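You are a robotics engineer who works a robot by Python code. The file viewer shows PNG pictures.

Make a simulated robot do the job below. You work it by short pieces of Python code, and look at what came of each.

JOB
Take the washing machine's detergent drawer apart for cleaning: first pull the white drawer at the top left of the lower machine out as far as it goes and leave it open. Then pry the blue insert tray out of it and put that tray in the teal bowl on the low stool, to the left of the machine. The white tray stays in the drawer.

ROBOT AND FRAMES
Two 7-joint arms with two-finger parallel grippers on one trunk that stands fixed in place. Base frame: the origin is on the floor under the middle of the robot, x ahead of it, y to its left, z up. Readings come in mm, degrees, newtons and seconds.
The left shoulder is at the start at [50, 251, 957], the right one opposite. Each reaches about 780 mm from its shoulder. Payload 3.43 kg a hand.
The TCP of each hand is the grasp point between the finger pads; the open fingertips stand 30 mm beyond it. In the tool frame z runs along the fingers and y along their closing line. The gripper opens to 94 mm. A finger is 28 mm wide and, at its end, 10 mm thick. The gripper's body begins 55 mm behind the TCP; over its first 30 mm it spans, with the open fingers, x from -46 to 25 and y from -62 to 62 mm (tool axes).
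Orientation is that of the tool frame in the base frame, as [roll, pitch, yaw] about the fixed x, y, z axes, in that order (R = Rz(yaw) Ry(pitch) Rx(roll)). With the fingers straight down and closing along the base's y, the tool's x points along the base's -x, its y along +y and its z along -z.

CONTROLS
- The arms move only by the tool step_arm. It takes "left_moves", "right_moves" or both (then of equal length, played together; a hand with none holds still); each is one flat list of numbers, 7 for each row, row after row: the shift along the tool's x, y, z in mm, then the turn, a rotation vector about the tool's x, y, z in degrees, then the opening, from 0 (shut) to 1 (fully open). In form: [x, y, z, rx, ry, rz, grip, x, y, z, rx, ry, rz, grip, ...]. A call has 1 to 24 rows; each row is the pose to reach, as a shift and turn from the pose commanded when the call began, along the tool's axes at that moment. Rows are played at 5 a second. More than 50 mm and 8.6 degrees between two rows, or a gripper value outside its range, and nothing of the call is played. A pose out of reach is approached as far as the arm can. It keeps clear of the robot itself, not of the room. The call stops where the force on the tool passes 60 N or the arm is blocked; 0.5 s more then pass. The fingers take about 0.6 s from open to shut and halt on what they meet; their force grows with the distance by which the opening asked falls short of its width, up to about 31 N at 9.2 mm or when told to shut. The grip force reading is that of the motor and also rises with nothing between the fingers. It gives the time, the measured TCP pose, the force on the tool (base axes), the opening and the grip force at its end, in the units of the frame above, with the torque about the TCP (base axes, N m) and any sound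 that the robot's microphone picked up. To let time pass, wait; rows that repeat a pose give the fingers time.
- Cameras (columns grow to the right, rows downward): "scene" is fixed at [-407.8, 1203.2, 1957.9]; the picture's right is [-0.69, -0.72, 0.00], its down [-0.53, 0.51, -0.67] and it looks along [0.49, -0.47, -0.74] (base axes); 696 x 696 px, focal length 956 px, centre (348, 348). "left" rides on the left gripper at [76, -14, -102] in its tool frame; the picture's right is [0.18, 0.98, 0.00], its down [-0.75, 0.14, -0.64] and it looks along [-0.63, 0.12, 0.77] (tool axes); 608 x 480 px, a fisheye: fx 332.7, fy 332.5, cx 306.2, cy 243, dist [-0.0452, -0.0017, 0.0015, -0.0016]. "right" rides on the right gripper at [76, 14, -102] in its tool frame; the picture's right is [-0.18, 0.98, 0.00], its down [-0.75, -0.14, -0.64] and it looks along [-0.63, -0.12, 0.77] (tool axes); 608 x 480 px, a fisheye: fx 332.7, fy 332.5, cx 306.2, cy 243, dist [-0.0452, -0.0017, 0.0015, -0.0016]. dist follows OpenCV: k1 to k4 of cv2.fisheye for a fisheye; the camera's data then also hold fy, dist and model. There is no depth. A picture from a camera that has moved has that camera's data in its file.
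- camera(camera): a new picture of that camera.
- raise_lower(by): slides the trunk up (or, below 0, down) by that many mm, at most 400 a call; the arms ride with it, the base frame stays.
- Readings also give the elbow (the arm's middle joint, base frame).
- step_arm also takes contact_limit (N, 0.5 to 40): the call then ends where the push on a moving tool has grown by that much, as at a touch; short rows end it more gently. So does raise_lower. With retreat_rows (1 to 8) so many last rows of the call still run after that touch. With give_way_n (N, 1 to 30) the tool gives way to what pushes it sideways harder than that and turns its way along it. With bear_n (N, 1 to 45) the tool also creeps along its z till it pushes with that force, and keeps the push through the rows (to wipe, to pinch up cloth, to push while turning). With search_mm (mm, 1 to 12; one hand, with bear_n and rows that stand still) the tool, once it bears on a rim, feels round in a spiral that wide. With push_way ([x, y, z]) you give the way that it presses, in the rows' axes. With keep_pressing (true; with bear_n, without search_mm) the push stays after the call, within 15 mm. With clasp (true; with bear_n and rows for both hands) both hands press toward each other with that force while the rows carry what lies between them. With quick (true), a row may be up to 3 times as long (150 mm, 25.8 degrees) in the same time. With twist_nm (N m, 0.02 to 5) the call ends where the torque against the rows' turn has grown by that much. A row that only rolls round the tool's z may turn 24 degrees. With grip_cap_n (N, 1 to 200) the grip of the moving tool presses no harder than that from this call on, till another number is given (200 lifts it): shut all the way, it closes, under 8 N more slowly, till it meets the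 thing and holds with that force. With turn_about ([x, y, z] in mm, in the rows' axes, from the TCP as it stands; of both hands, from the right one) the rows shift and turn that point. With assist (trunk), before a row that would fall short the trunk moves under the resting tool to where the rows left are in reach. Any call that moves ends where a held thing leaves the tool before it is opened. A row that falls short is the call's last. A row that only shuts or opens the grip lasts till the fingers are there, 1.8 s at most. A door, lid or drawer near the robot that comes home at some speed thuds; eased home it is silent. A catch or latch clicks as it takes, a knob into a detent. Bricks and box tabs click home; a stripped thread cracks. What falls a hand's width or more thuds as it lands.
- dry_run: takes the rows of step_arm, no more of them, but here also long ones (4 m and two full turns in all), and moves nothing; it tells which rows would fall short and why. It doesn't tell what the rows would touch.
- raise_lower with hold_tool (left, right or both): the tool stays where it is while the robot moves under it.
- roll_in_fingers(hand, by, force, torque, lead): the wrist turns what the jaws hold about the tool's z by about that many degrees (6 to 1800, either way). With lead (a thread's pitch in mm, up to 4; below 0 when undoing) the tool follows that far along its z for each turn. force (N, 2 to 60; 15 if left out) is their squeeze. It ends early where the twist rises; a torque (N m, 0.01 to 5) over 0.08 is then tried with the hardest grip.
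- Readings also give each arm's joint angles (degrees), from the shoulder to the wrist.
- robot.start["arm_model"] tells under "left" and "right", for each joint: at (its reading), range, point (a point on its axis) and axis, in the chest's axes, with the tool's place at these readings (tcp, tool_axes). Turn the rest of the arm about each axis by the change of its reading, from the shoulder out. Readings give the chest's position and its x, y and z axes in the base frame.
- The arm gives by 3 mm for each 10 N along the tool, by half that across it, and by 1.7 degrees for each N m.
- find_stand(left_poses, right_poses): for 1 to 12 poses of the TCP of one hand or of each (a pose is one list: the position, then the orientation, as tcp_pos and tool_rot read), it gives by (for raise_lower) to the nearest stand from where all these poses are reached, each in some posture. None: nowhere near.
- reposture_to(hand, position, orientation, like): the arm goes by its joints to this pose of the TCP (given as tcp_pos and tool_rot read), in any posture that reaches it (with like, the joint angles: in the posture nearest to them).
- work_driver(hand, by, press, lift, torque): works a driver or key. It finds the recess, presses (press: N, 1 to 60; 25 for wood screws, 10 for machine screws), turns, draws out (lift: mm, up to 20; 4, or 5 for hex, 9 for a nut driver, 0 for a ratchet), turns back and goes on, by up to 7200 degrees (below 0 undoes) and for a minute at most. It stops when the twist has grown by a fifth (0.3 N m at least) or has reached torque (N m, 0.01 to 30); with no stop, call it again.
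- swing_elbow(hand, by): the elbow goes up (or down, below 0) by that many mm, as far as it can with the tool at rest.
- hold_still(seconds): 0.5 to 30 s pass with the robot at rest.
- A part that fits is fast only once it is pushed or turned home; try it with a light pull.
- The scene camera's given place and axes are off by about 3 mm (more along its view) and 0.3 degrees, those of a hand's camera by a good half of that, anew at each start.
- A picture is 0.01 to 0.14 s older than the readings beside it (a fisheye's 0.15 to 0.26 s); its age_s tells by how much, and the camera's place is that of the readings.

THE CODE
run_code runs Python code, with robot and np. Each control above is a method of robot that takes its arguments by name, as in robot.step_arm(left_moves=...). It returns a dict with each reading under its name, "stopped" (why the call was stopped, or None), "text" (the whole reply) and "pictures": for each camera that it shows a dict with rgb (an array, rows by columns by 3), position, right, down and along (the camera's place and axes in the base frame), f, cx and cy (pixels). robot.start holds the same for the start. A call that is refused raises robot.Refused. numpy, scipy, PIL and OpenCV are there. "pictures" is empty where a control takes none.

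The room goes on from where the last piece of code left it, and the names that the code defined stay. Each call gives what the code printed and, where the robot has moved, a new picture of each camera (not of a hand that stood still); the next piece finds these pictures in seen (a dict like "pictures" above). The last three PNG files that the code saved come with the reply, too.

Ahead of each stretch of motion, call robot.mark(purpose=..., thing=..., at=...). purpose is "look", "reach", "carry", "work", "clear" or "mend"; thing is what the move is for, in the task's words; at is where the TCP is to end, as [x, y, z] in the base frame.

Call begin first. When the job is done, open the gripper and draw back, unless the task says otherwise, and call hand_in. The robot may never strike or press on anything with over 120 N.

Request:
begin()

```text
The code runs in /workdir/runs/start0.
time_s: 0.0
left_tcp_pos: [320.7, 455.0, 932.5]
left_tool_rot: [-180.0, 0.0, -179.9]
left_force: [0.0, -0.1, -0.3]
left_moment: [0.0, 0.01, 0.0]
left_finger_gap: 93.9
left_grip_force: 0.1
left_joint angles: [12.1, 109.9, 5.7, 108.0, 114.6, -100.5, 19.2]
left_elbow: [49.1, 531.7, 1065.1]
right_tcp_pos: [341.8, -0.1, 955.5]
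right_tool_rot: [180.0, 0.0, -180.0]
right_force: [0.3, 0.5, 0.0]
right_moment: [0.03, -0.02, 0.01]
right_finger_gap: 94.3
right_grip_force: 0.1
right_joint angles: [105.5, 7.2, -70.4, 94.1, -72.1, 109.5, -87.3]
right_elbow: [331.8, -267.8, 1043.4]
trunk travel left (down, up): [-173.0, 259.0]
chest position: [-0.6, 1.3, 958.1]
chest axes: [[1.0, 0.0, 0.0], [0.0, 1.0, 0.0], [0.0, 0.0, 1.0]]
at 0 s; pictures: scene, right, left
```

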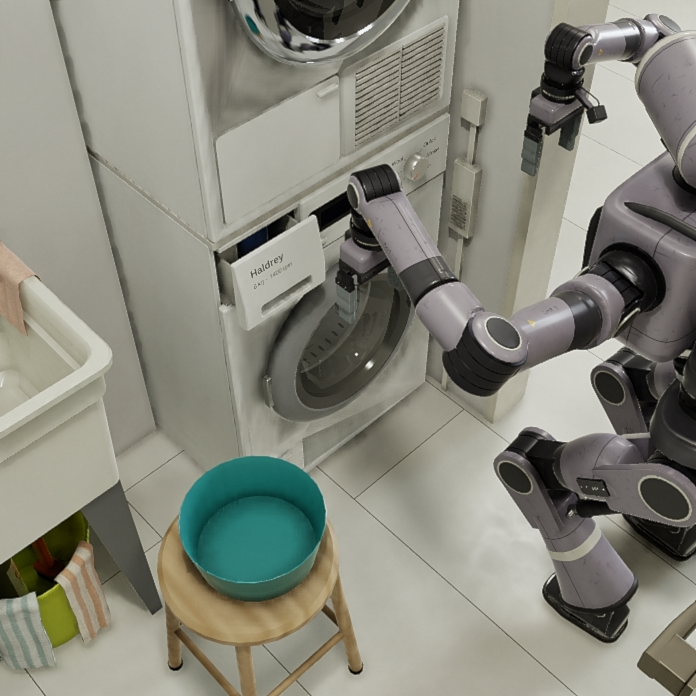

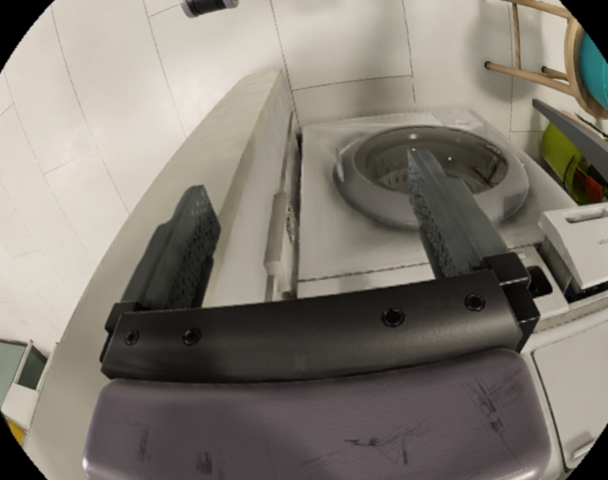

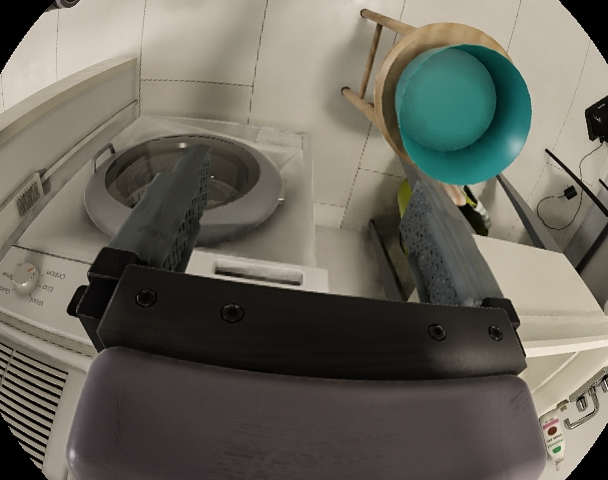

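```python
import cv2, json
from PIL import Image
S=robot.start
print(S.keys())
for k,p in S['pictures'].items():
    print(k,{a:b for a,b in p.items() if a!='rgb'})
print(S['arm_model'])
def crop(p,box,s,name):
    im=Image.fromarray(p['rgb'] if isinstance(p,dict) else p).crop(box)
    im=im.resize((im.width*s,im.height*s),Image.BICUBIC); im.save(name)
crop(S['pictures']['scene'],(195,170,375,350),6,'a.png')
crop(S['pictures']['right'],(488,180,608,330),6,'b.png')
crop(S['pictures']['left'],(165,220,355,320),6,'c.png')
```

```text
dict_keys(['stopped', 'text', 'time_s', 'left_tcp_pos', 'left_tool_rot', 'left_force', 'left_moment', 'left_finger_gap', 'left_grip_force', 'left_joint angles', 'left_elbow', 'right_tcp_pos', 'right_tool_rot', 'right_force', 'right_moment', 'right_finger_gap', 'right_grip_force', 'right_joint angles', 'right_elbow', 'trunk travel left (down, up)', 'chest position', 'chest axes', 'pictures', 'arm_model'])
scene {'position': array([-407.8, 1203.2, 1957.9]), 'right': array([-0.6928, -0.7211,  0.    ]), 'down': array([-0.5324,  0.5115, -0.6745]), 'along': array([ 0.4864, -0.4673, -0.7383]), 'f': 956.1, 'cx': 348.0, 'cy': 348.0, 'age_s': 0.105}
right {'position': array([ 265.6,   13.1, 1057.9]), 'right': array([0.187 , 0.9823, 0.0014]), 'down': array([ 0.753 , -0.1442,  0.642 ]), 'along': array([ 0.631 , -0.119 , -0.7667]), 'f': 332.7, 'cx': 306.2, 'cy': 243.0, 'fy': 332.5, 'dist': array([-0.0452, -0.0017,  0.0015, -0.0016]), 'model': 'fisheye', 'age_s': 0.201}
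left {'position': array([ 244.5,  440.7, 1034.9]), 'right': array([-0.1842,  0.9829, -0.001 ]), 'down': array([0.7537, 0.1419, 0.6417]), 'along': array([ 0.631 ,  0.1174, -0.7669]), 'f': 332.7, 'cx': 306.2, 'cy': 243.0, 'fy': 332.5, 'dist': array([-0.0452, -0.0017,  0.0015, -0.0016]), 'model': 'fisheye', 'age_s': 0.208}
{'left': {'at': [12.07, 109.9, 5.75, 107.98, 114.6, -100.52, 19.23], 'range': [[-66.0, 170.0], [-23.0, 147.0], [-147.0, 147.0], [2.0, 144.0], [-164.0, 164.0], [-115.0, 115.0], [-172.0, 172.0]], 'point': [[50.0, 186.7, 0.0], [50.0, 251.1, 0.0], [43.6, 335.1, 29.7], [47.9, 530.3, 105.0], [138.0, 518.2, 130.1], [319.9, 455.0, 165.9], [319.9, 455.0, 110.9]], 'axis': [[0.0, -1.0, 0.0], [0.9779, 0.0, 0.2091], [0.0712, -0.9403, -0.3328], [0.2936, 0.3386, -0.894], [-0.9287, 0.3227, -0.1828], [-0.3282, -0.9446, 0.0], [-0.0002, 0.0001, 1.0]], 'slides': [False, False, False, False, False, False, False], 'tcp': [319.9, 455.0, -24.1], 'tool_axes': [[-1.0, -0.0012, -0.0002], [-0.0012, 1.0, -0.0001], [0.0002, -0.0001, -1.0]]}, 'right': {'at': [105.5, 7.22, -70.42, 94.1, -72.09, 109.53, -87.3], 'range': [[-66.0, 170.0], [-23.0, 147.0], [-147.0, 147.0], [2.0, 144.0], [-164.0, 164.0], [-115.0, 115.0], [-172.0, 172.0]], 'point': [[50.0, -186.7, 0.0], [50.0, -251.1, 0.0], [135.4, -262.4, 23.7], [335.0, -269.8, 86.0], [350.0, -184.3, 122.6], [341.4, 0.1, 188.2], [341.4, 0.1, 133.2]], 'axis': [[0.0, -1.0, 0.0], [0.2672, 0.0, -0.9636], [0.956, -0.1257, 0.2651], [-0.2924, -0.3325, 0.8966], [-0.0439, 0.9413, 0.3347], [-0.9989, -0.0466, 0.0], [0.0, 0.0005, -1.0]], 'slides': [False, False, False, False, False, False, False], 'tcp': [341.4, 0.2, -1.8], 'tool_axes': [[-1.0, 0.0004, 0.0], [0.0004, 1.0, 0.0005], [0.0, 0.0005, -1.0]]}}
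at 0 s; pictures: a.png, b.png, c.png
```

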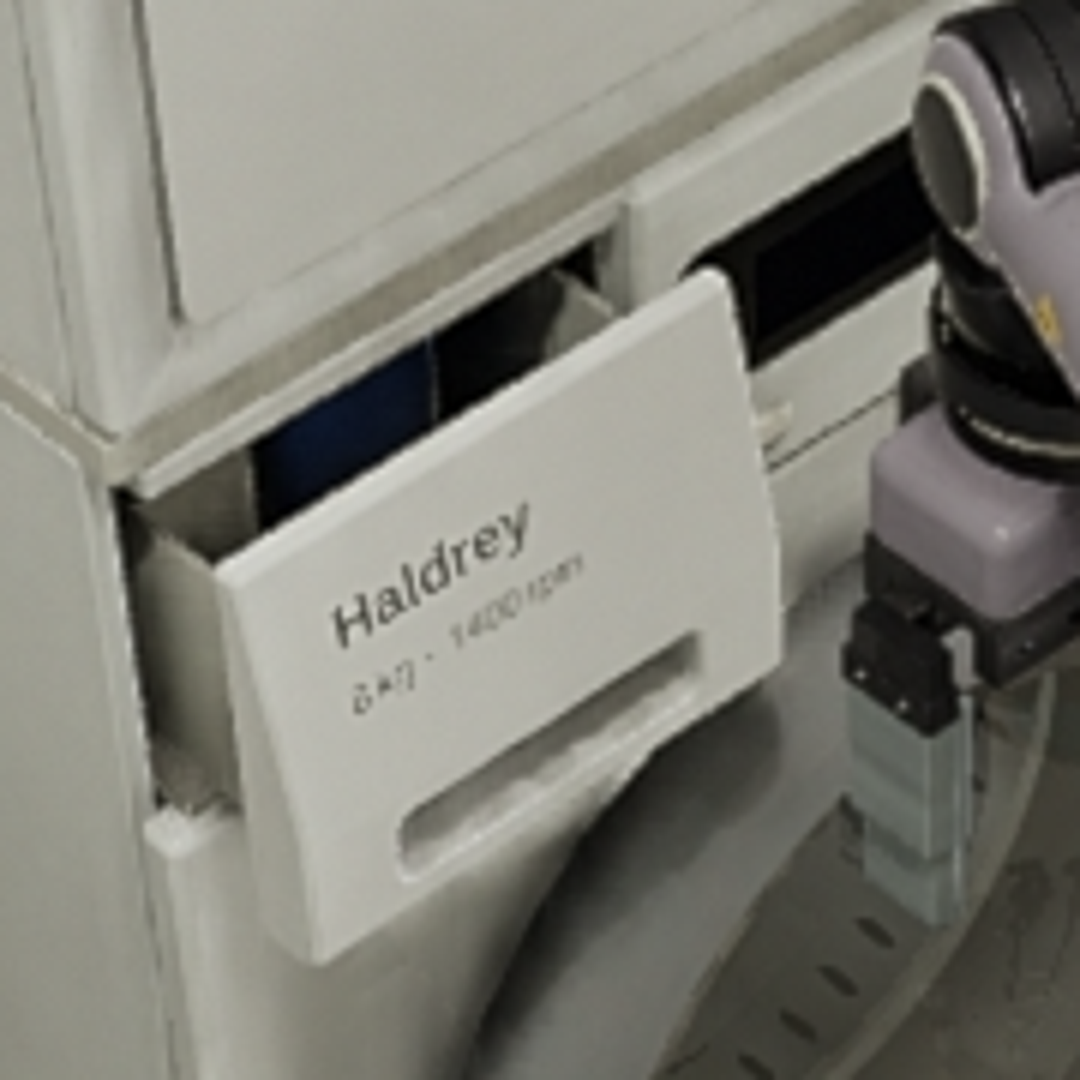

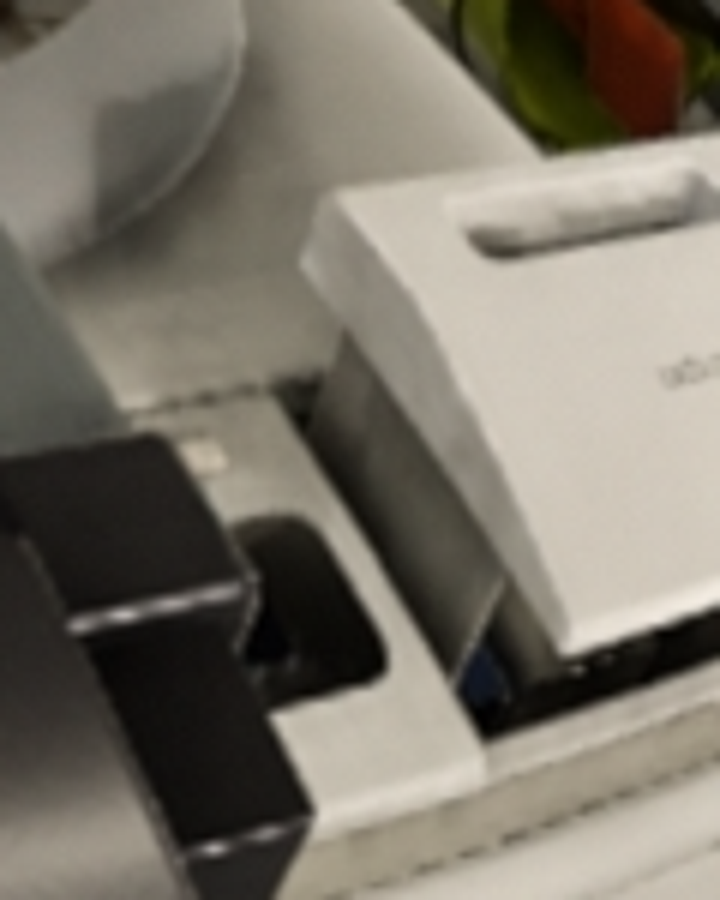

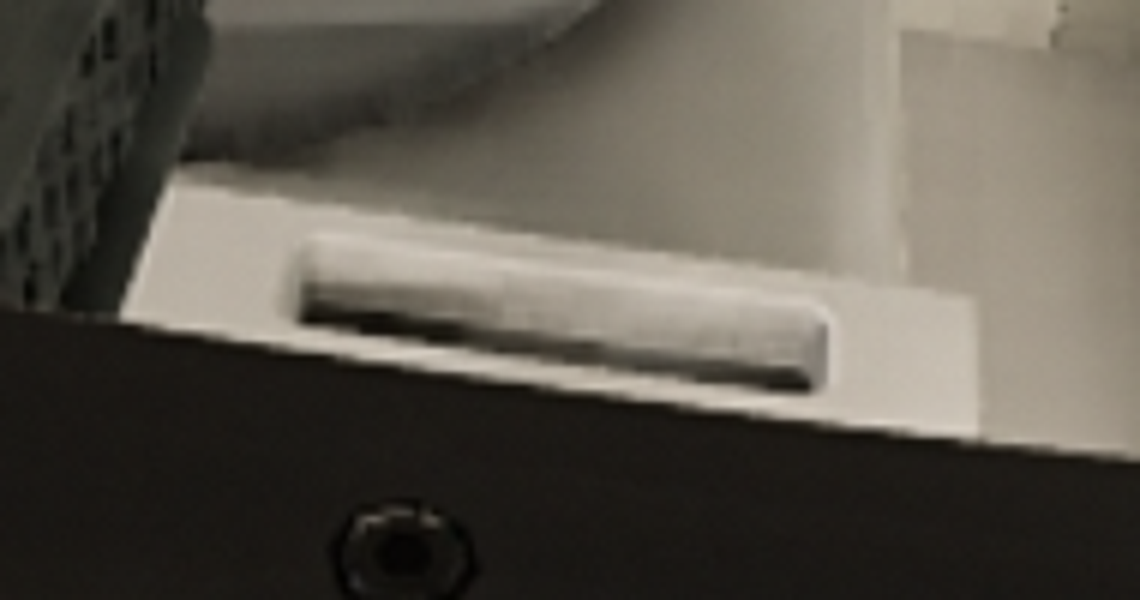

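```python
from scipy.spatial.transform import Rotation as Rot
np.set_printoptions(precision=1,suppress=True)
def ray(p,u,v):
    if p.get('model')=='fisheye':
        x=(u-p['cx'])/p['f']; y=(v-p['cy'])/p['fy']; td=np.hypot(x,y); th=td; k=p['dist']
        for _ in range(20):
            th=td/(1+k[0]*th**2+k[1]*th**4+k[2]*th**6+k[3]*th**8)
        s=np.sin(th)/max(td,1e-9); d=np.array([x*s,y*s,np.cos(th)])
    else:
        d=np.array([(u-p['cx'])/p['f'],(v-p['cy'])/p['f'],1])
    w=d[0]*np.array(p['right'])+d[1]*np.array(p['down'])+d[2]*np.array(p['along'])
    return np.array(p['position'],float),w/np.linalg.norm(w)
def proj(p,P):
    d=np.array(P,float)-p['position']; x,y,z=d@p['right'],d@p['down'],d@p['along']
    if p.get('model')=='fisheye':
        r=np.hypot(x,y); th=np.arctan2(r,z); k=p['dist']; td=th*(1+k[0]*th**2+k[1]*th**4+k[2]*th**6+k[3]*th**8)
        return np.array([p['cx']+p['f']*td*x/r,p['cy']+p['fy']*td*y/r])
    return np.array([p['cx']+p['f']*x/z,p['cy']+p['f']*y/z])
def tri(*obs):
    A=np.zeros((3,3));b=np.zeros(3);rs=[ray(*o) for o in obs]
    for o,d in rs:
        M=np.eye(3)-np.outer(d,d);A+=M;b+=M@o
    P=np.linalg.solve(A,b)
    return P,np.array([np.linalg.norm(np.cross(P-o,d)) for o,d in rs])
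def onplane(p,u,v,ax,val):
    o,d=ray(p,u,v); return o+d*(val-o[ax])/d[ax]
P0=S['pictures']; sc,rc,lc=P0['scene'],P0['right'],P0['left']
A=lambda X,Y:(sc,195+X/6-.5,170+Y/6-.5)
B=lambda X,Y:(rc,488+X/6-.5,180+Y/6-.5)
C=lambda X,Y:(lc,165+X/6-.5,220+Y/6-.5)
print('BR',tri(A(780,660),B(335,190),C(175,175)))
print('BL',tri(A(318,965),C(975,298)))
print('TR',tri(A(722,272),B(568,645)))
print('slot RT',tri(A(700,628),B(475,258),C(298,322)))
print('slot RB',tri(A(705,682),B(448,205),C(305,237)))
print('slot LT',tri(A(398,822),C(822,392)))
print('slot LB',tri(A(403,882),C(828,310)))
print('panel top corner',tri(A(632,200),B(487,780)))
crop(sc,(140,430,380,696),4,'a.png')
crop(lc,(330,0,560,210),4,'b.png')
```

```text
BR (array([557.7, 336. , 712.8]), array([10.7,  2. ,  9.6]))
BL (array([551.9, 524.2, 721.6]), array([7.6, 7.6]))
TR (array([583.1, 330.5, 857.6]), array([5.5, 5.5]))
slot RT (array([560.9, 369.5, 746. ]), array([11. ,  3.7, 10.3]))
slot RB (array([556.2, 369.6, 727.3]), array([10.3,  2.1,  9.6]))
slot LT (array([553.7, 489.4, 754.9]), array([8.1, 8.1]))
slot LB (array([551.8, 490.5, 732.1]), array([8.1, 8.1]))
panel top corner (array([628.8, 326.3, 857.2]), array([4.3, 4.3]))
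at 0 s; pictures: a.png, b.png
```

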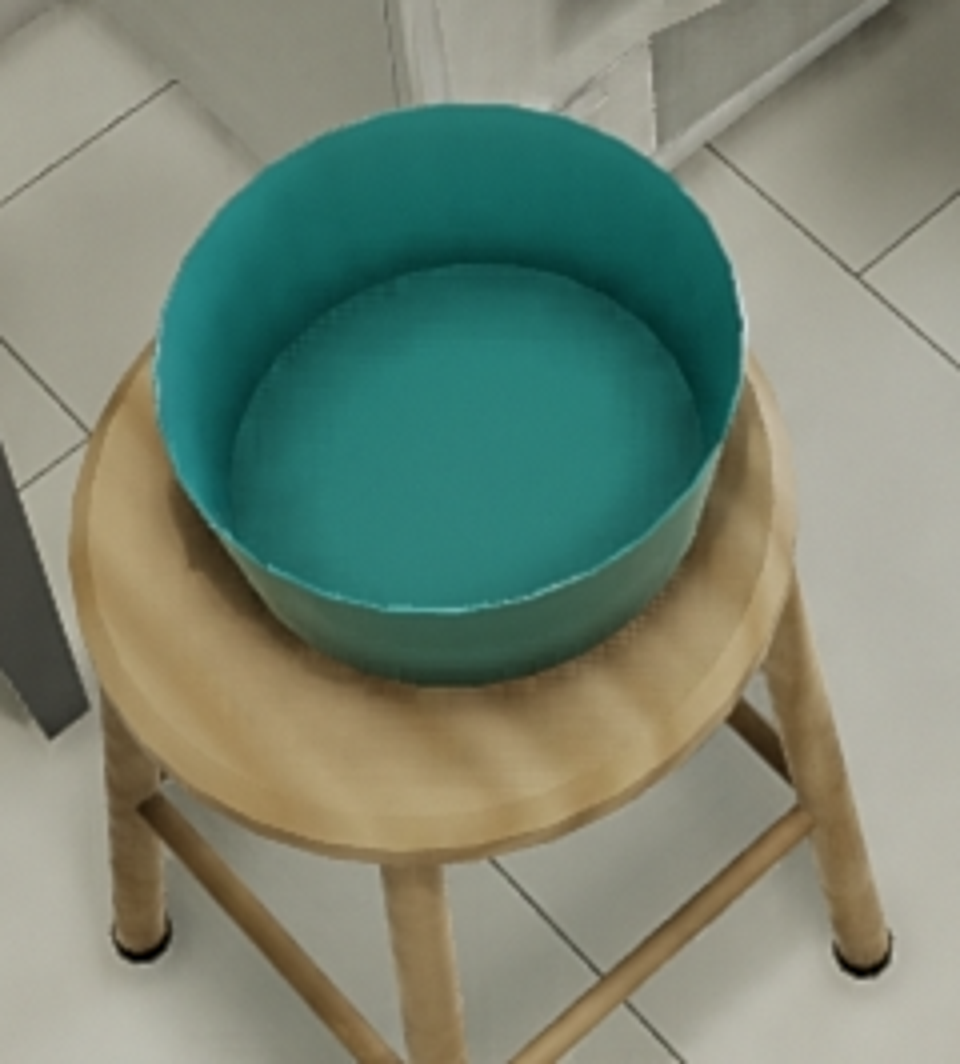

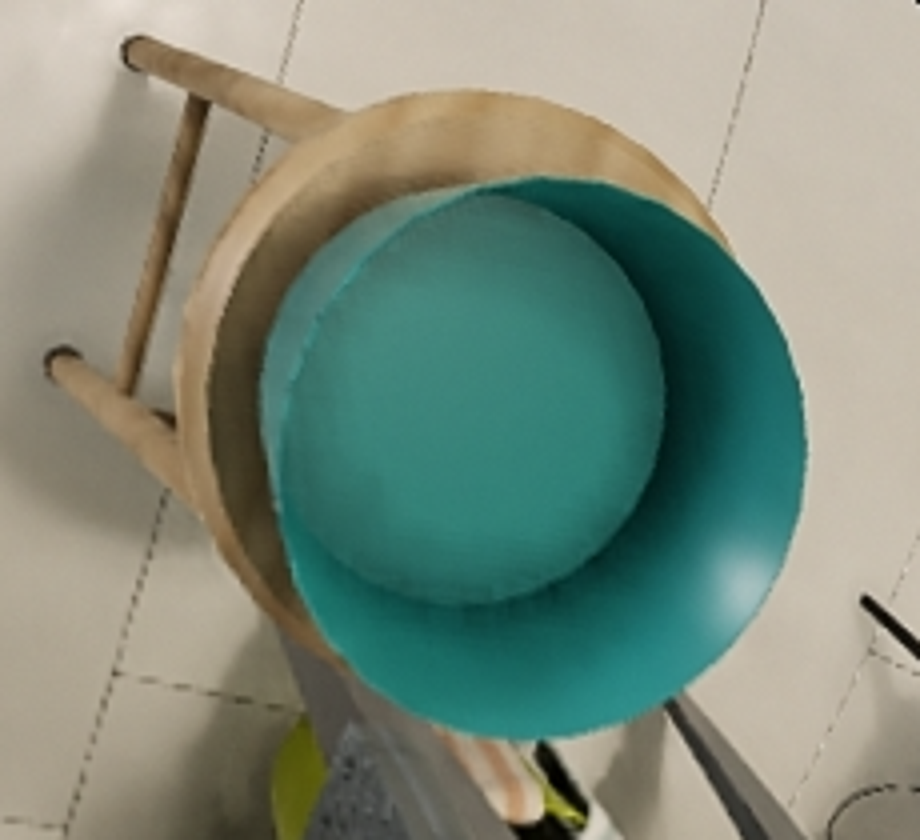

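```python
from PIL import ImageDraw
def Rm(rpy): return Rot.from_euler('xyz',rpy,degrees=True).as_matrix()
def over(p,box,s,name,pts=(),lines=(),gamma=1):
    a=p['rgb']
    if gamma!=1: a=(255*(a/255.)**gamma).astype(np.uint8)
    im=Image.fromarray(a).crop(box); im=im.resize((im.width*s,im.height*s),Image.BICUBIC); d=ImageDraw.Draw(im)
    f=lambda P:tuple((proj(p,P)+.5-np.array(box[:2]))*s)
    for P in pts:
        x,y=f(P); d.ellipse((x-3,y-3,x+3,y+3),outline=(255,0,0))
    for L in lines:
        q=[]
        for a_,b_ in zip(L[:-1],L[1:]):
            q+=[f(np.array(a_)*(1-t)+np.array(b_)*t) for t in np.linspace(0,1,12)]
        d.line(q,fill=(255,0,0))
    im.save(name)
def tips(r,h):
    R=Rm(r[h+'_tool_rot']);t=np.array(r[h+'_tcp_pos']);g=r[h+'_finger_gap']/2
    return [t+R@np.array([x,s*(g+y),30]) for x in(-14,14) for y in(0,10) for s in(1,-1)]
over(sc,(320,250,390,340),10,'a.png',tips(S,'left'))
over(sc,(505,100,595,190),10,'b.png',tips(S,'right'))
over(lc,(80,120,540,340),2,'c.png',tips(S,'left'))
print('BR',tri(B(335,190),C(175,175)))
print('slot RT',tri(B(475,258),C(298,322)))
print('slot RB',tri(B(448,205),C(305,237)))
```

```text
BR (array([559.7, 340.3, 703.5]), array([2.8, 2.8]))
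slot RT (array([566.8, 376.7, 734.3]), array([0.9, 0.9]))
slot RB (array([559.2, 374.8, 717.6]), array([2.6, 2.6]))
at 0 s; pictures: a.png, b.png, c.png
```

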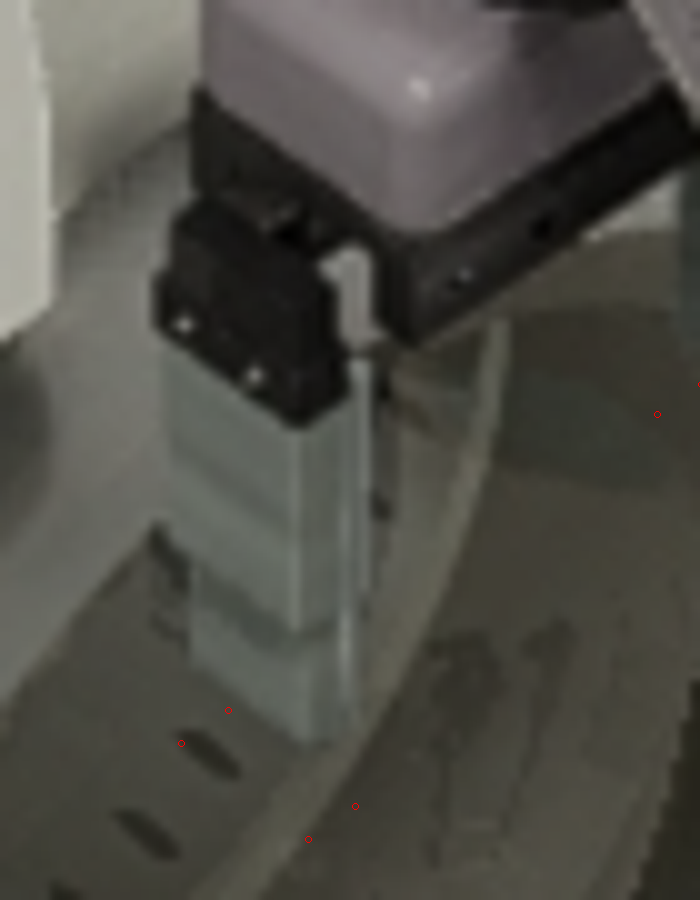

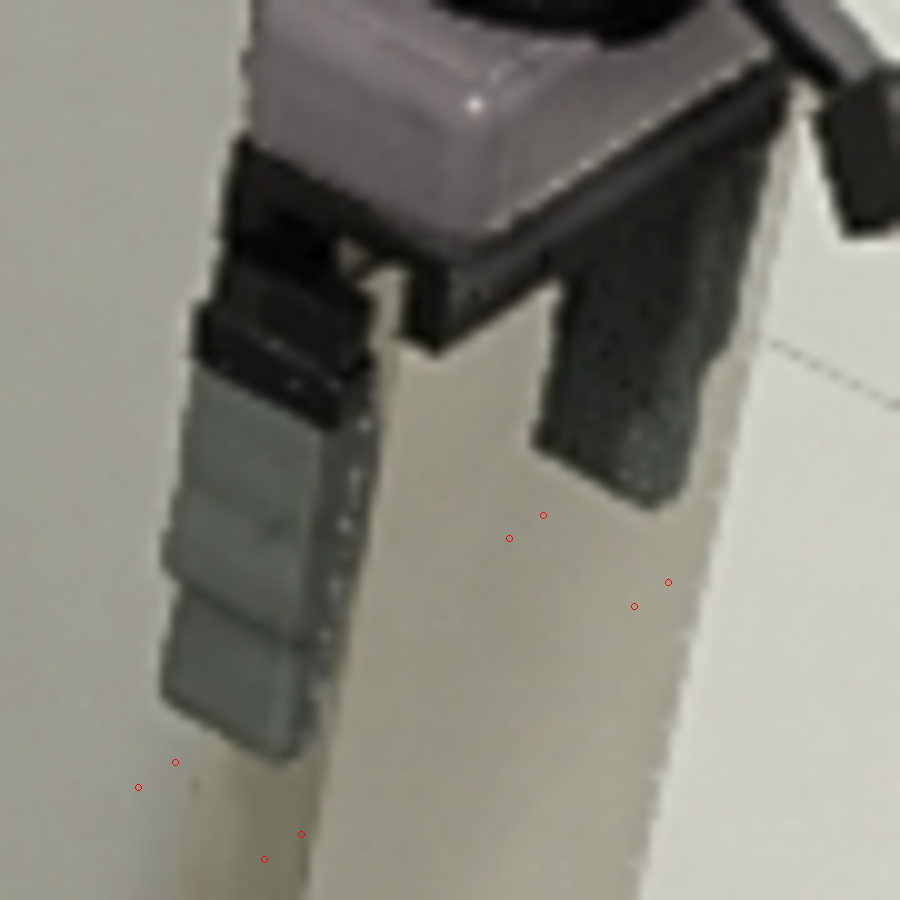

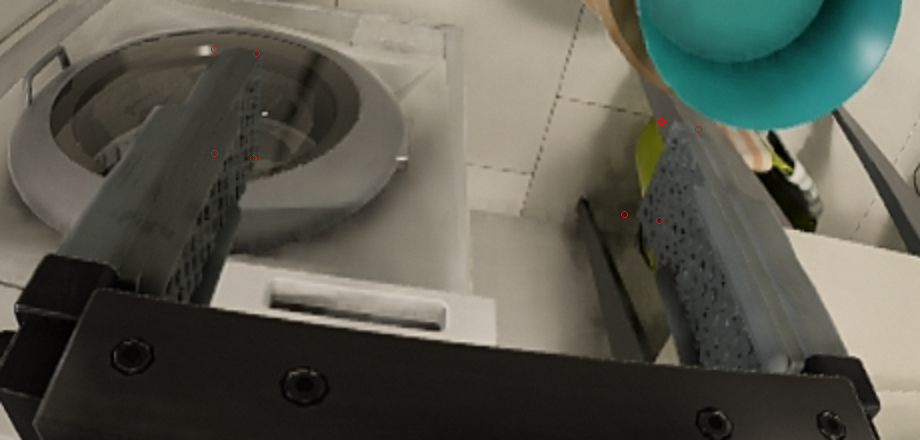

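```python
from scipy.optimize import least_squares
def tp(r,h,v): return np.array(r[h+'_tcp_pos'])+Rm(r[h+'_tool_rot'])@np.array(v,float)
known=[(tp(S,'left',[-14,57,30]),(320+18.8-.5,250+65.5-.5)),(tp(S,'left',[14,57,30]),(320+31.2-.5,250+74.8-.5)),
(tp(S,'right',[-14,57,30]),(505+16-.5,100+69.5-.5)),(tp(S,'right',[14,57,30]),(505+28.2-.5,100+76.8-.5)),
(tp(S,'right',[-14,-47,30]),(505+53-.5,100+44.5-.5)),(tp(S,'right',[14,-47,30]),(505+65.3-.5,100+51.5-.5))]
def adj(p,x):
    q=dict(p); M=np.array([p['right'],p['down'],p['along']]).T
    M2=M@Rot.from_rotvec(np.radians(x[:3])).as_matrix()
    q['right'],q['down'],q['along']=M2.T; q['position']=np.array(p['position'])+M@np.array(x[3:6]); return q
def res(x):
    q=adj(sc,x); return np.concatenate([(proj(q,P)-uv)/.6 for P,uv in known]+[x[:3]/.3,x[3:]/3])
xs=least_squares(res,np.zeros(6)).x; print(xs.round(2).tolist(),res(xs))
sc0=sc; sc=adj(sc0,xs)
print('BR',tri(A(780,660),B(335,190),C(175,175)))
print('BL',tri(A(318,965),C(975,298)))
print('TR',tri(A(722,272),B(568,645)))
print('slot RT',tri(A(700,628),B(475,258),C(298,322)))
print('slot RB',tri(A(705,682),B(448,205),C(305,237)))
print('slot LT',tri(A(398,822),C(822,392)))
print('slot LB',tri(A(403,882),C(828,310)))
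print('panel top corner',tri(A(632,200),B(487,780)))
# bowl
rim_s=[(140+x/4-.5,430+y/4-.5) for x,y in [(480,102),(155,380),(745,330),(430,610),(225,535),(700,480),(230,205),(660,165),(600,570)]]
rim_l=[(330+x/4-.5,y/4-.5) for x,y in [(545,177),(807,450),(540,740),(280,470),(355,270),(720,243),(720,665),(345,660)]]
bot_s=[(140+x/4-.5,430+y/4-.5) for x,y in [(480,263),(232,480),(702,440),(320,320),(640,325)]]
bot_l=[(330+x/4-.5,y/4-.5) for x,y in [(665,400),(460,603),(600,245),(610,540),(340,560)]]
def fitc(ps,pl):
    def r(x):
        return [np.linalg.norm(onplane(c,u,v,2,x[2])[:2]-x[:2])-x[3] for c,pp in((sc,ps),(lc,pl)) for u,v in pp]
    o=least_squares(r,[250,750,500,120]); return o.x,o.fun
print(fitc(rim_s,rim_l));print(fitc(bot_s,bot_l))
```

```text
[-0.5, -0.09, -0.11, 1.18, 0.99, 1.85] [ 0.1 -0.4  0.7  0.2 -0.6  0.   0.1 -0.  -0.3  0.3  0.1  0.1 -1.7 -0.3
 -0.4  0.4  0.3  0.6]
BR (array([558.6, 339.5, 704.9]), array([1. , 2.7, 3.1]))
BL (array([556. , 527.9, 706.9]), array([0.4, 0.4]))
TR (array([583.1, 336.7, 849. ]), array([1.9, 1.9]))
slot RT (array([561.6, 373.2, 738.8]), array([3.6, 2.4, 4.4]))
slot RB (array([557. , 373.3, 719.6]), array([1.6, 3. , 3. ]))
slot LT (array([557.3, 492.6, 741.5]), array([0.6, 0.6]))
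slot LB (array([556.4, 493.5, 717.2]), array([0.7, 0.7]))
panel top corner (array([628.8, 332.1, 848.6]), array([3.5, 3.5]))
(array([327.5, 720.8, 571.2, 123.8]), array([ 0.6,  0.1, -0.3, -0.6,  0.4,  0.3, -1.4,  0.4,  1. , -0.2, -1.1,
       -0.7, -0.4, -0.1, -0.3,  1.8,  0.6]))
(array([327.8, 720.7, 472.7, 103.1]), array([ 1.1,  0.1,  0.1, -0.2, -1. , -0.3, -0.7,  0.4,  0.2,  0.3]))
at 0 s; pictures: none, as the robot has not moved
```

```python
for n,(X,Y) in dict(TLrear=(217,568),TLfront=(232,587),TRrear=(703,264),TRfront=(724,277),lipL=(147,495),lipR=(620,208),lipLrear=(133,483),machL=(108,470),dryL=(120,440),dryR=(880,20),pan=(632,200),pan2=(930,25)).items():
    print(n,onplane(*A(X,Y),2,849))
print('right wall top',tri(A(560,270),B(455,690)))
for n,(X,Y) in dict(lw1=(150,530),lw2=(212,570),lwb=(240,812),plateRearBot=(283,930)).items():
    print(n,onplane(*A(X,Y),1,520),onplane(*A(X,Y),1,528))
pics=[robot.camera(camera='scene')['pictures']['scene'] for _ in range(6)]
sa=dict(sc); sa['rgb']=np.mean([p['rgb'] for p in pics],0).astype(np.uint8)
over(sa,(205,190,335,340),8,'a.png',gamma=.6)
over(sa,(170,0,500,330),3,'b.png',lines=[[(629,528,849),(629,-70,849)],[(640,528,849),(640,528,1200)]])
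over(rc,(508,190,608,340),7,'c.png',gamma=.6)
```

```text
TLrear [584.2 527.2 849. ]
TLfront [575.2 529.  849. ]
TRrear [587.1 339.8 849. ]
TRfront [578.5 339.3 849. ]
lipL [621.6 522.4 849. ]
lipR [623.4 340.4 849. ]
lipLrear [628.4 522.1 849. ]
machL [637.6 523.9 849. ]
dryL [645.3 513.4 849. ]
dryR [635.4 221.8 849. ]
pan [623.7 335.3 849. ]
pan2 [622.9 212.3 849. ]
right wall top (array([644.3, 347.7, 815.2]), array([1., 1.]))
lw1 [626.2 520.  830.9] [614.1 528.  844.1]
lw2 [597.4 520.  834.7] [585.6 528.  847.8]
lwb [598.6 520.  735.5] [586.8 528.  749.8]
plateRearBot [583.6 520.  695.7] [572.  528.  710.5]
at 3 s; pictures: a.png, b.png, c.png
```

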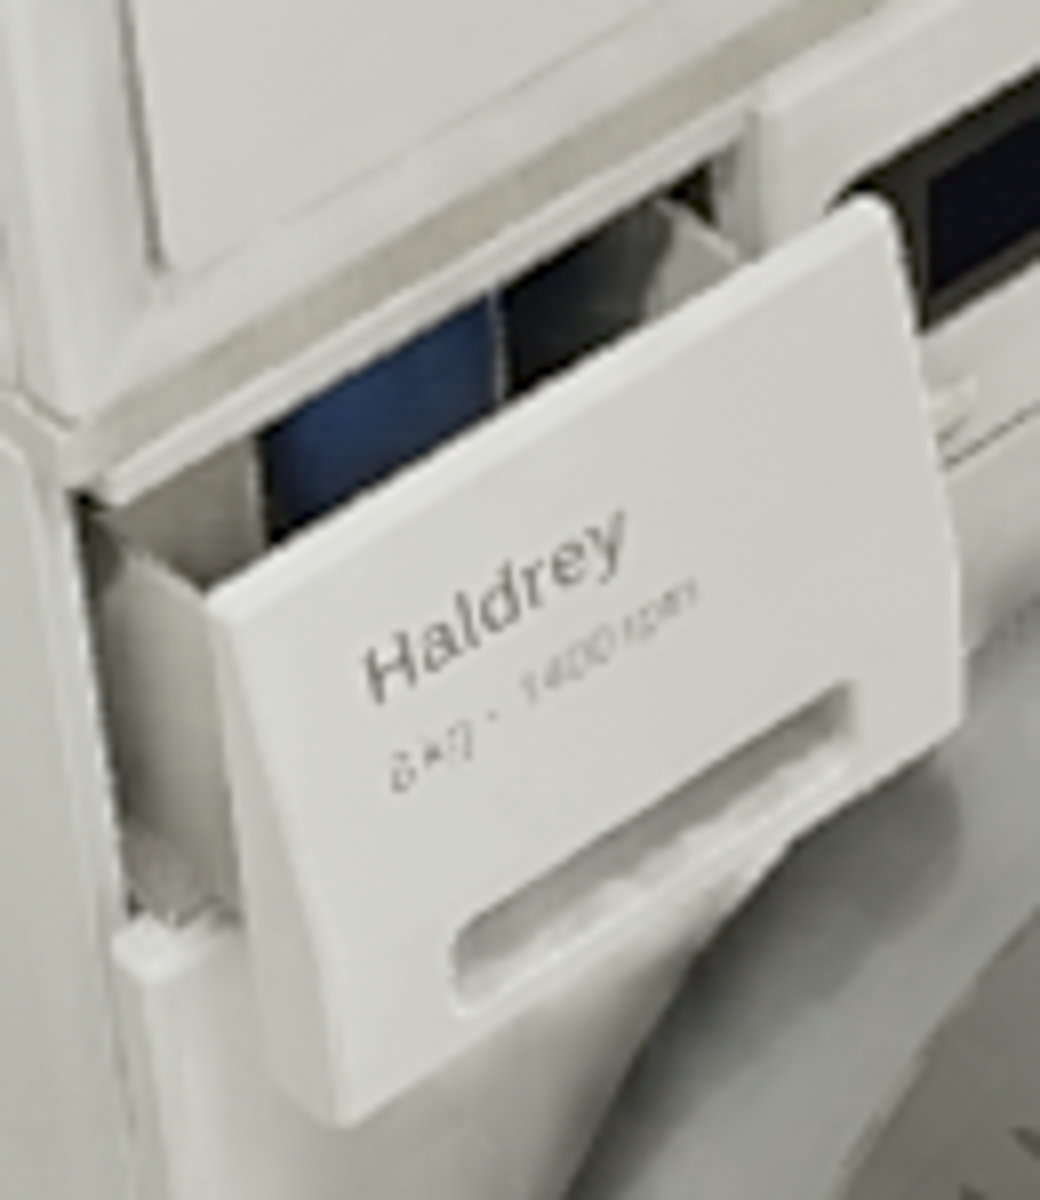

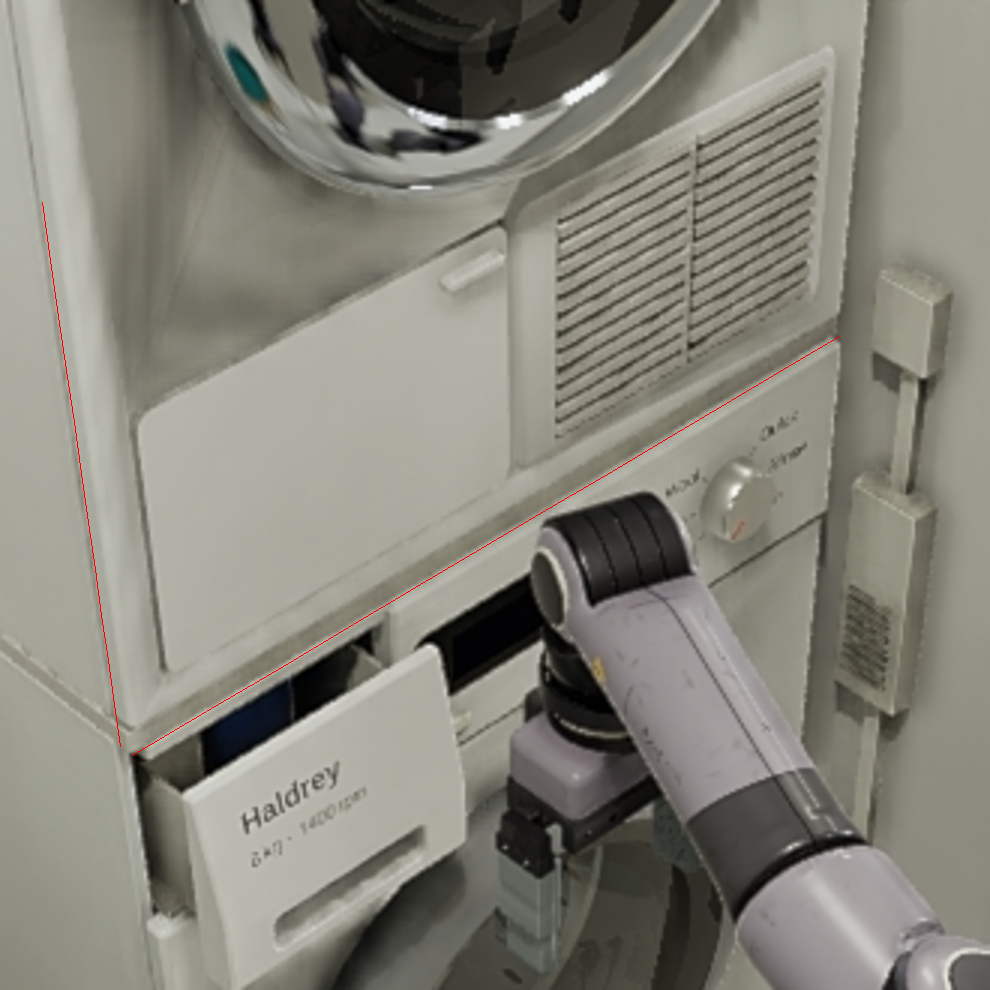

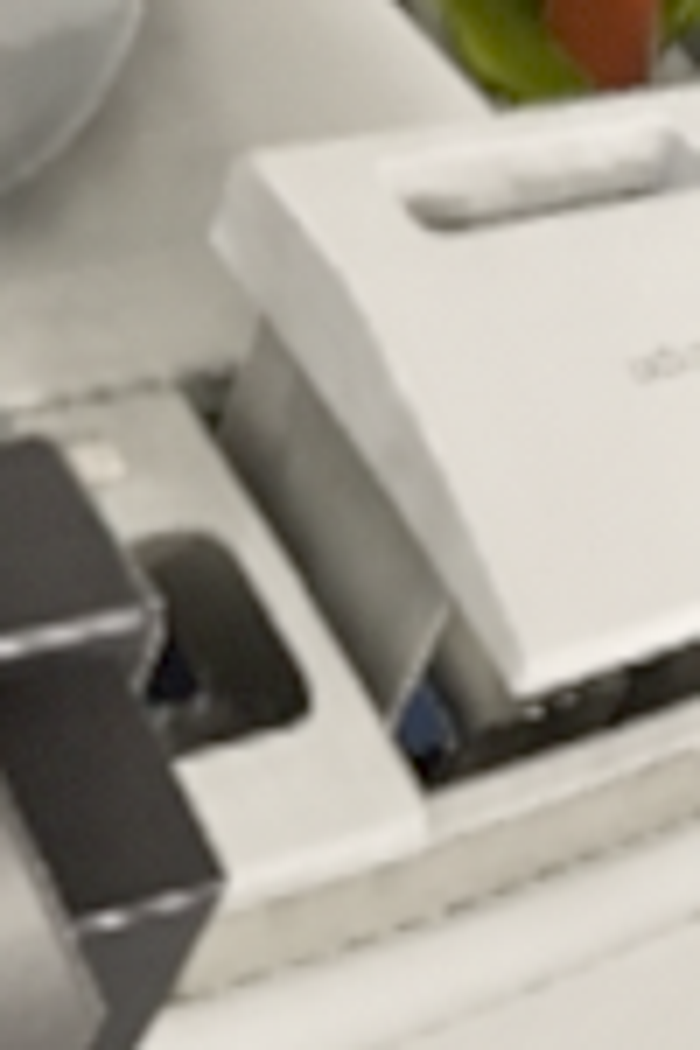

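```python
from scipy.spatial.transform import Slerp
from scipy.interpolate import CubicSpline, PchipInterpolator
cur=S
def pose(r=None,h='left'):
    r=r or cur; return np.array(r[h+'_tcp_pos'],float),Rm(r[h+'_tool_rot'])
def frame(z,x):
    z=np.array(z,float);z/=np.linalg.norm(z);x=np.array(x,float);x-=z*(x@z);x/=np.linalg.norm(x);return np.array([x,np.cross(z,x),z]).T
def rows_of(poses,start=None):
    p0,R0=start or pose(); out=[]
    for p,R,g in poses:
        out+=list(R0.T@(np.array(p)-p0))+list(np.degrees(Rot.from_matrix(R0.T@R).as_rotvec()))+[float(g)]
    return [float(v) for v in out]
def ease(n,a=.25):
    t=np.arange(1,n+1)/n; v=1/(1-a)
    return np.where(t<a,v*t*t/(2*a),np.where(t>1-a,1-v*(1-t)**2/(2*a),v*(t-a/2)))
def path(ctrl,R1,g0,g1,n,start=None,rs=(0,1)):
    # Bezier curve from the present pose through control points
    p0,R0=start or pose(); pts=np.array([p0]+[np.array(c,float) for c in ctrl])
    def bez(t):
        q=pts.copy()
        while len(q)>1: q=q[:-1]*(1-t)+q[1:]*t
        return q[0]
    T=np.linspace(0,1,200); Q=np.array([bez(t) for t in T]); L=np.r_[0,np.cumsum(np.linalg.norm(np.diff(Q,axis=0),axis=1))]; L/=max(L[-1],1e-9)
    sl=Slerp([0,1],Rot.from_matrix([R0,R1]))
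    return [(bez(np.interp(s,L,T)),sl(np.clip((s-rs[0])/(rs[1]-rs[0]),0,1)).as_matrix(),g0+(g1-g0)*min(s,1)) for s in ease(n)]
def show(r):
    print('stopped:',r['stopped']); print('\n'.join(l for l in r['text'].split('\n') if not l.startswith(('right_','chest axes'))))
def go(poses,start=None,**k):
    global cur
    cur=robot.step_arm(left_moves=rows_of(poses,start),**k); show(cur); return cur
t=np.radians(20); Rd=frame([np.sin(t),0,-np.cos(t)],[0,-1,0])
pre=np.array([556,433,906.])
pp=path([pre],Rd,1,42/94,16)
print(robot.dry_run(left_moves=rows_of(pp))['text'])
print(robot.dry_run(left_moves=rows_of([(pre,Rd,.4),([572,433,860],Rd,.4),([470,433,860],Rd,.4),([370,433,860],Rd,.4)]))['text'])
```

```text
every row is in reach
every row is in reach
at 6 s; pictures: scene
```

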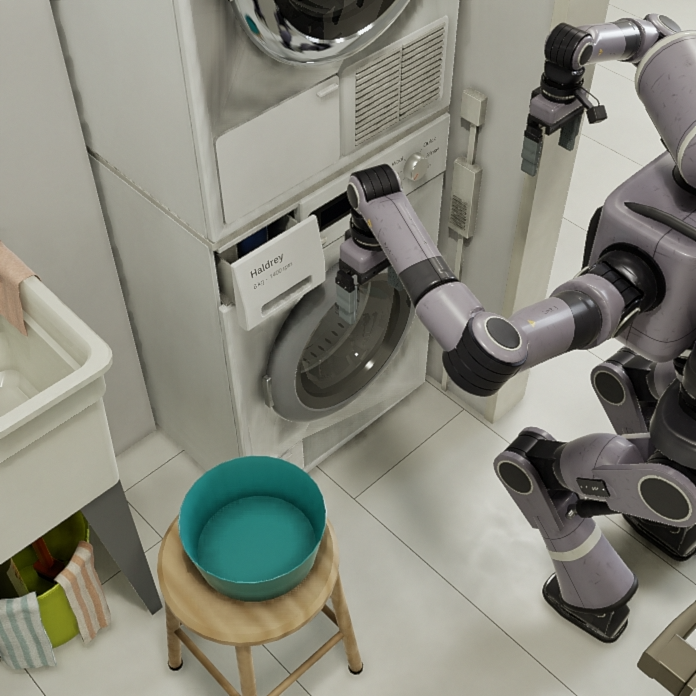

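```python
robot.mark(purpose='reach',thing='white detergent drawer',at=[572,433,860])
go(pp)
```

```text
stopped: None
time_s: 10.1
left_tcp_pos: [555.1, 432.2, 907.2]
left_tool_rot: [-160.2, 0.0, -89.9]
left_force: [0.1, 0.9, 0.3]
left_moment: [0.02, 0.0, 0.0]
left_finger_gap: 41.1
left_grip_force: 0.0
left_joint angles: [-39.4, 136.4, 26.6, 73.4, 127.1, -61.5, 97.4]
left_elbow: [203.2, 449.8, 1116.6]
left joints allow a turn about the tool's z of: [270.0, -80.0]
trunk travel left (down, up): [-173.0, 259.0]
chest position: [-0.6, 1.2, 958.4]
at 10 s; pictures: scene, left
```

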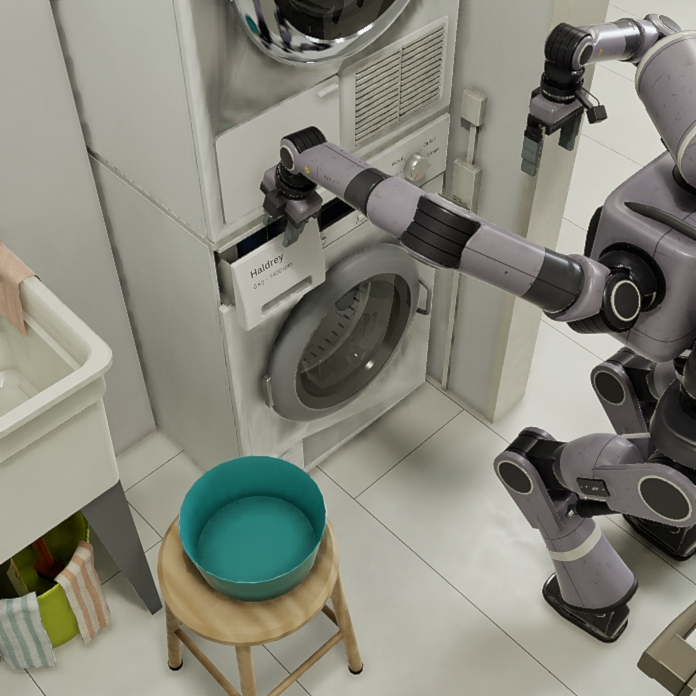

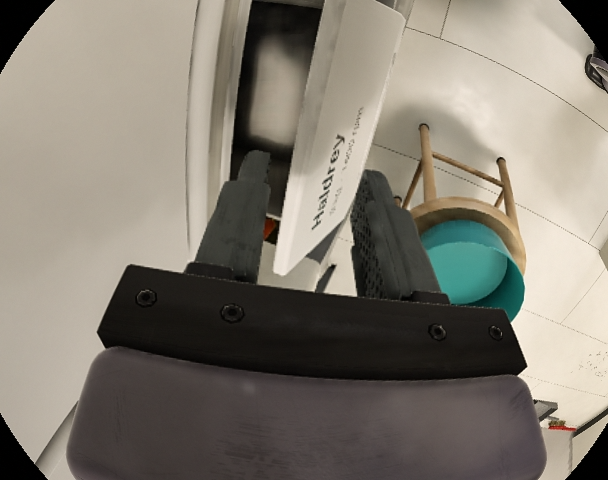

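```python
l1=seen['left']
over(l1,(180,0,420,300),4,'a.png',lines=[[(587,340,849),(587,528,849),(578,528,849),(578,340,849)],[(629,340,845),(629,528,845)]])
print(tri(A(217,568),(l1,273,270)),tri(A(232,587),(l1,286,274)))
```

```text
(array([585.5, 525.1, 845.5]), array([1.5, 1.5])) (array([576.6, 526.1, 844.1]), array([2.4, 2.4]))
at 10 s; pictures: a.png
```

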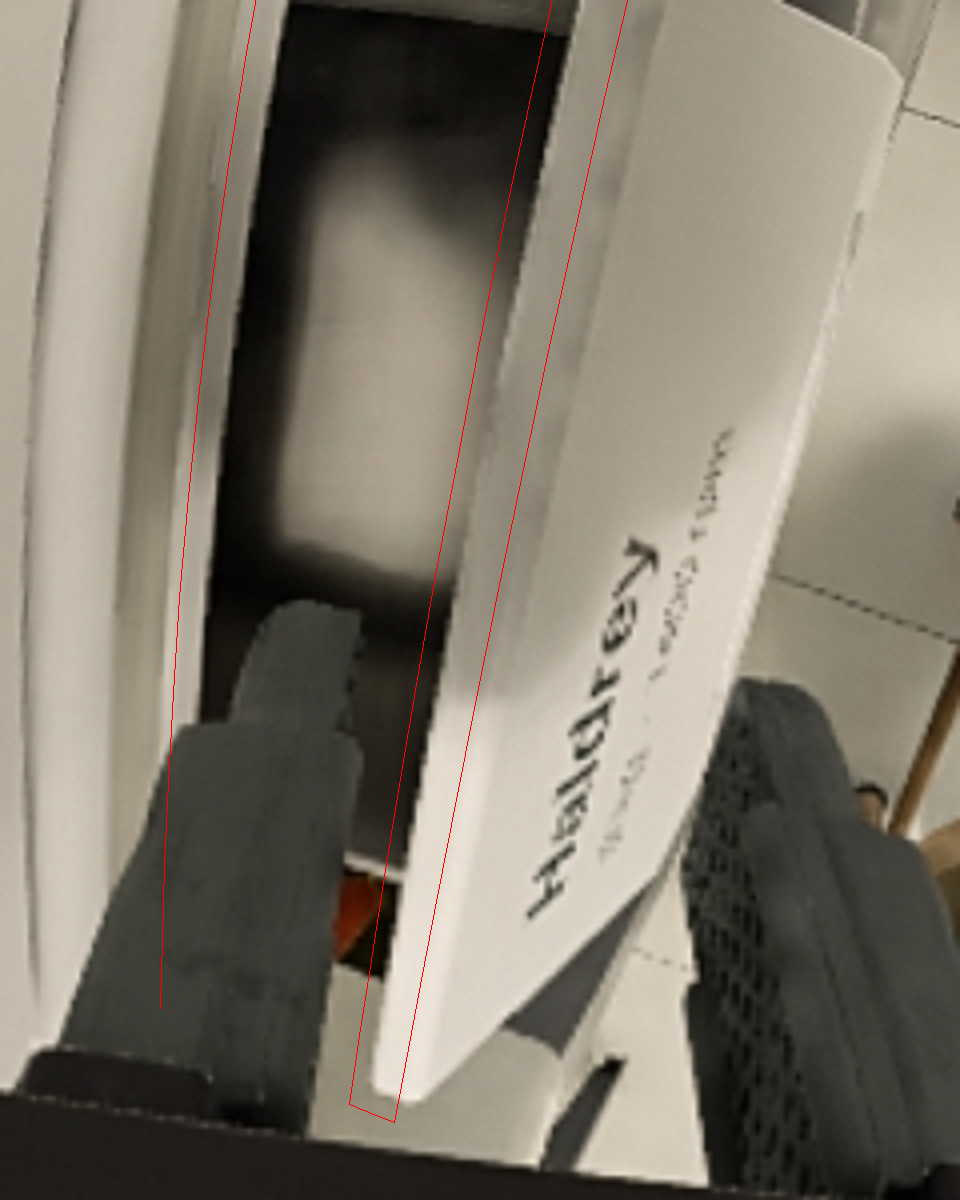

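```python
G=np.array([570,433,854.])
go(path([G],Rd,42/94,36/94,5),contact_limit=8)
if cur['stopped'] is None:
    p,R=pose(); go([(p,R,0)],grip_cap_n=12)
```

```text
stopped: None
time_s: 15.7
left_tcp_pos: [570.1, 433.7, 854.2]
left_tool_rot: [-159.9, 0.0, -90.0]
left_force: [0.3, -0.6, -0.4]
left_moment: [0.0, -0.03, 0.01]
left_finger_gap: 35.3
left_grip_force: 0.0
left_joint angles: [-46.7, 136.5, 27.0, 72.6, 126.1, -54.6, 97.5]
left_elbow: [226.0, 450.9, 1094.8]
left joints allow a turn about the tool's z of: [270.0, -80.0]
trunk travel left (down, up): [-173.0, 259.0]
chest position: [-0.6, 1.3, 958.4]
stopped: None
time_s: 17.1
left_tcp_pos: [571.1, 433.6, 855.0]
left_tool_rot: [-160.1, 0.0, -90.0]
left_force: [1.3, 0.8, 3.6]
left_mean force: [0.91, -0.01, 0.83]
left_moment: [0.04, 0.21, -0.01]
left_finger_gap: 24.1
left_grip_force: 12.0
left_joint angles: [-46.9, 136.6, 27.1, 72.1, 126.3, -55.0, 97.4]
left_elbow: [224.2, 449.8, 1096.4]
left joints allow a turn about the tool's z of: [270.0, -80.0]
trunk travel left (down, up): [-173.0, 259.0]
chest position: [-0.7, 1.2, 958.4]
at 17 s; pictures: scene, left
```

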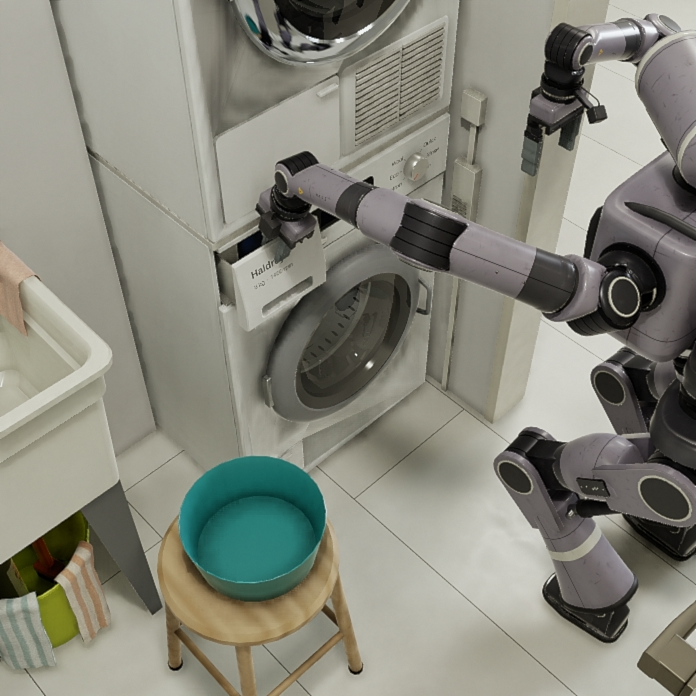

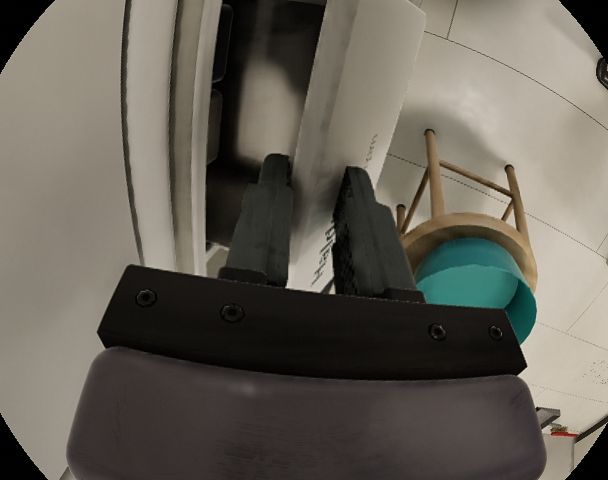

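```python
robot.mark(purpose='work',thing='white detergent drawer',at=[400,433,854])
go([(G+[-10*i,0,0],Rd,0) for i in range(1,25)],start=(G,Rd),contact_limit=18,give_way_n=8)
```

```text
stopped: stopped in row 24 (left hand): the force on the tool changed by as much as was asked; the commanded pose now lies on the row's line, as far along as the tool got
time_s: 27.6
left_tcp_pos: [337.2, 432.4, 854.5]
left_tool_rot: [-159.5, 0.0, -89.9]
left_force: [5.6, -0.5, 2.5]
left_moment: [0.03, 0.17, 0.01]
left_finger_gap: 24.7
left_grip_force: 12.4
left_joint angles: [25.2, 123.1, -27.7, 127.3, 107.3, -54.5, 112.0]
left_elbow: [1.9, 504.4, 1104.9]
left joints allow a turn about the tool's z of: [280.0, -80.0]
trunk travel left (down, up): [-173.0, 258.0]
chest position: [-0.3, 1.1, 958.3]
stopped in row 24 (left hand): the force on the tool changed by as much as was asked; the commanded pose now lies on the row's line, as far along as the tool got
at 28 s; pictures: scene, left
```

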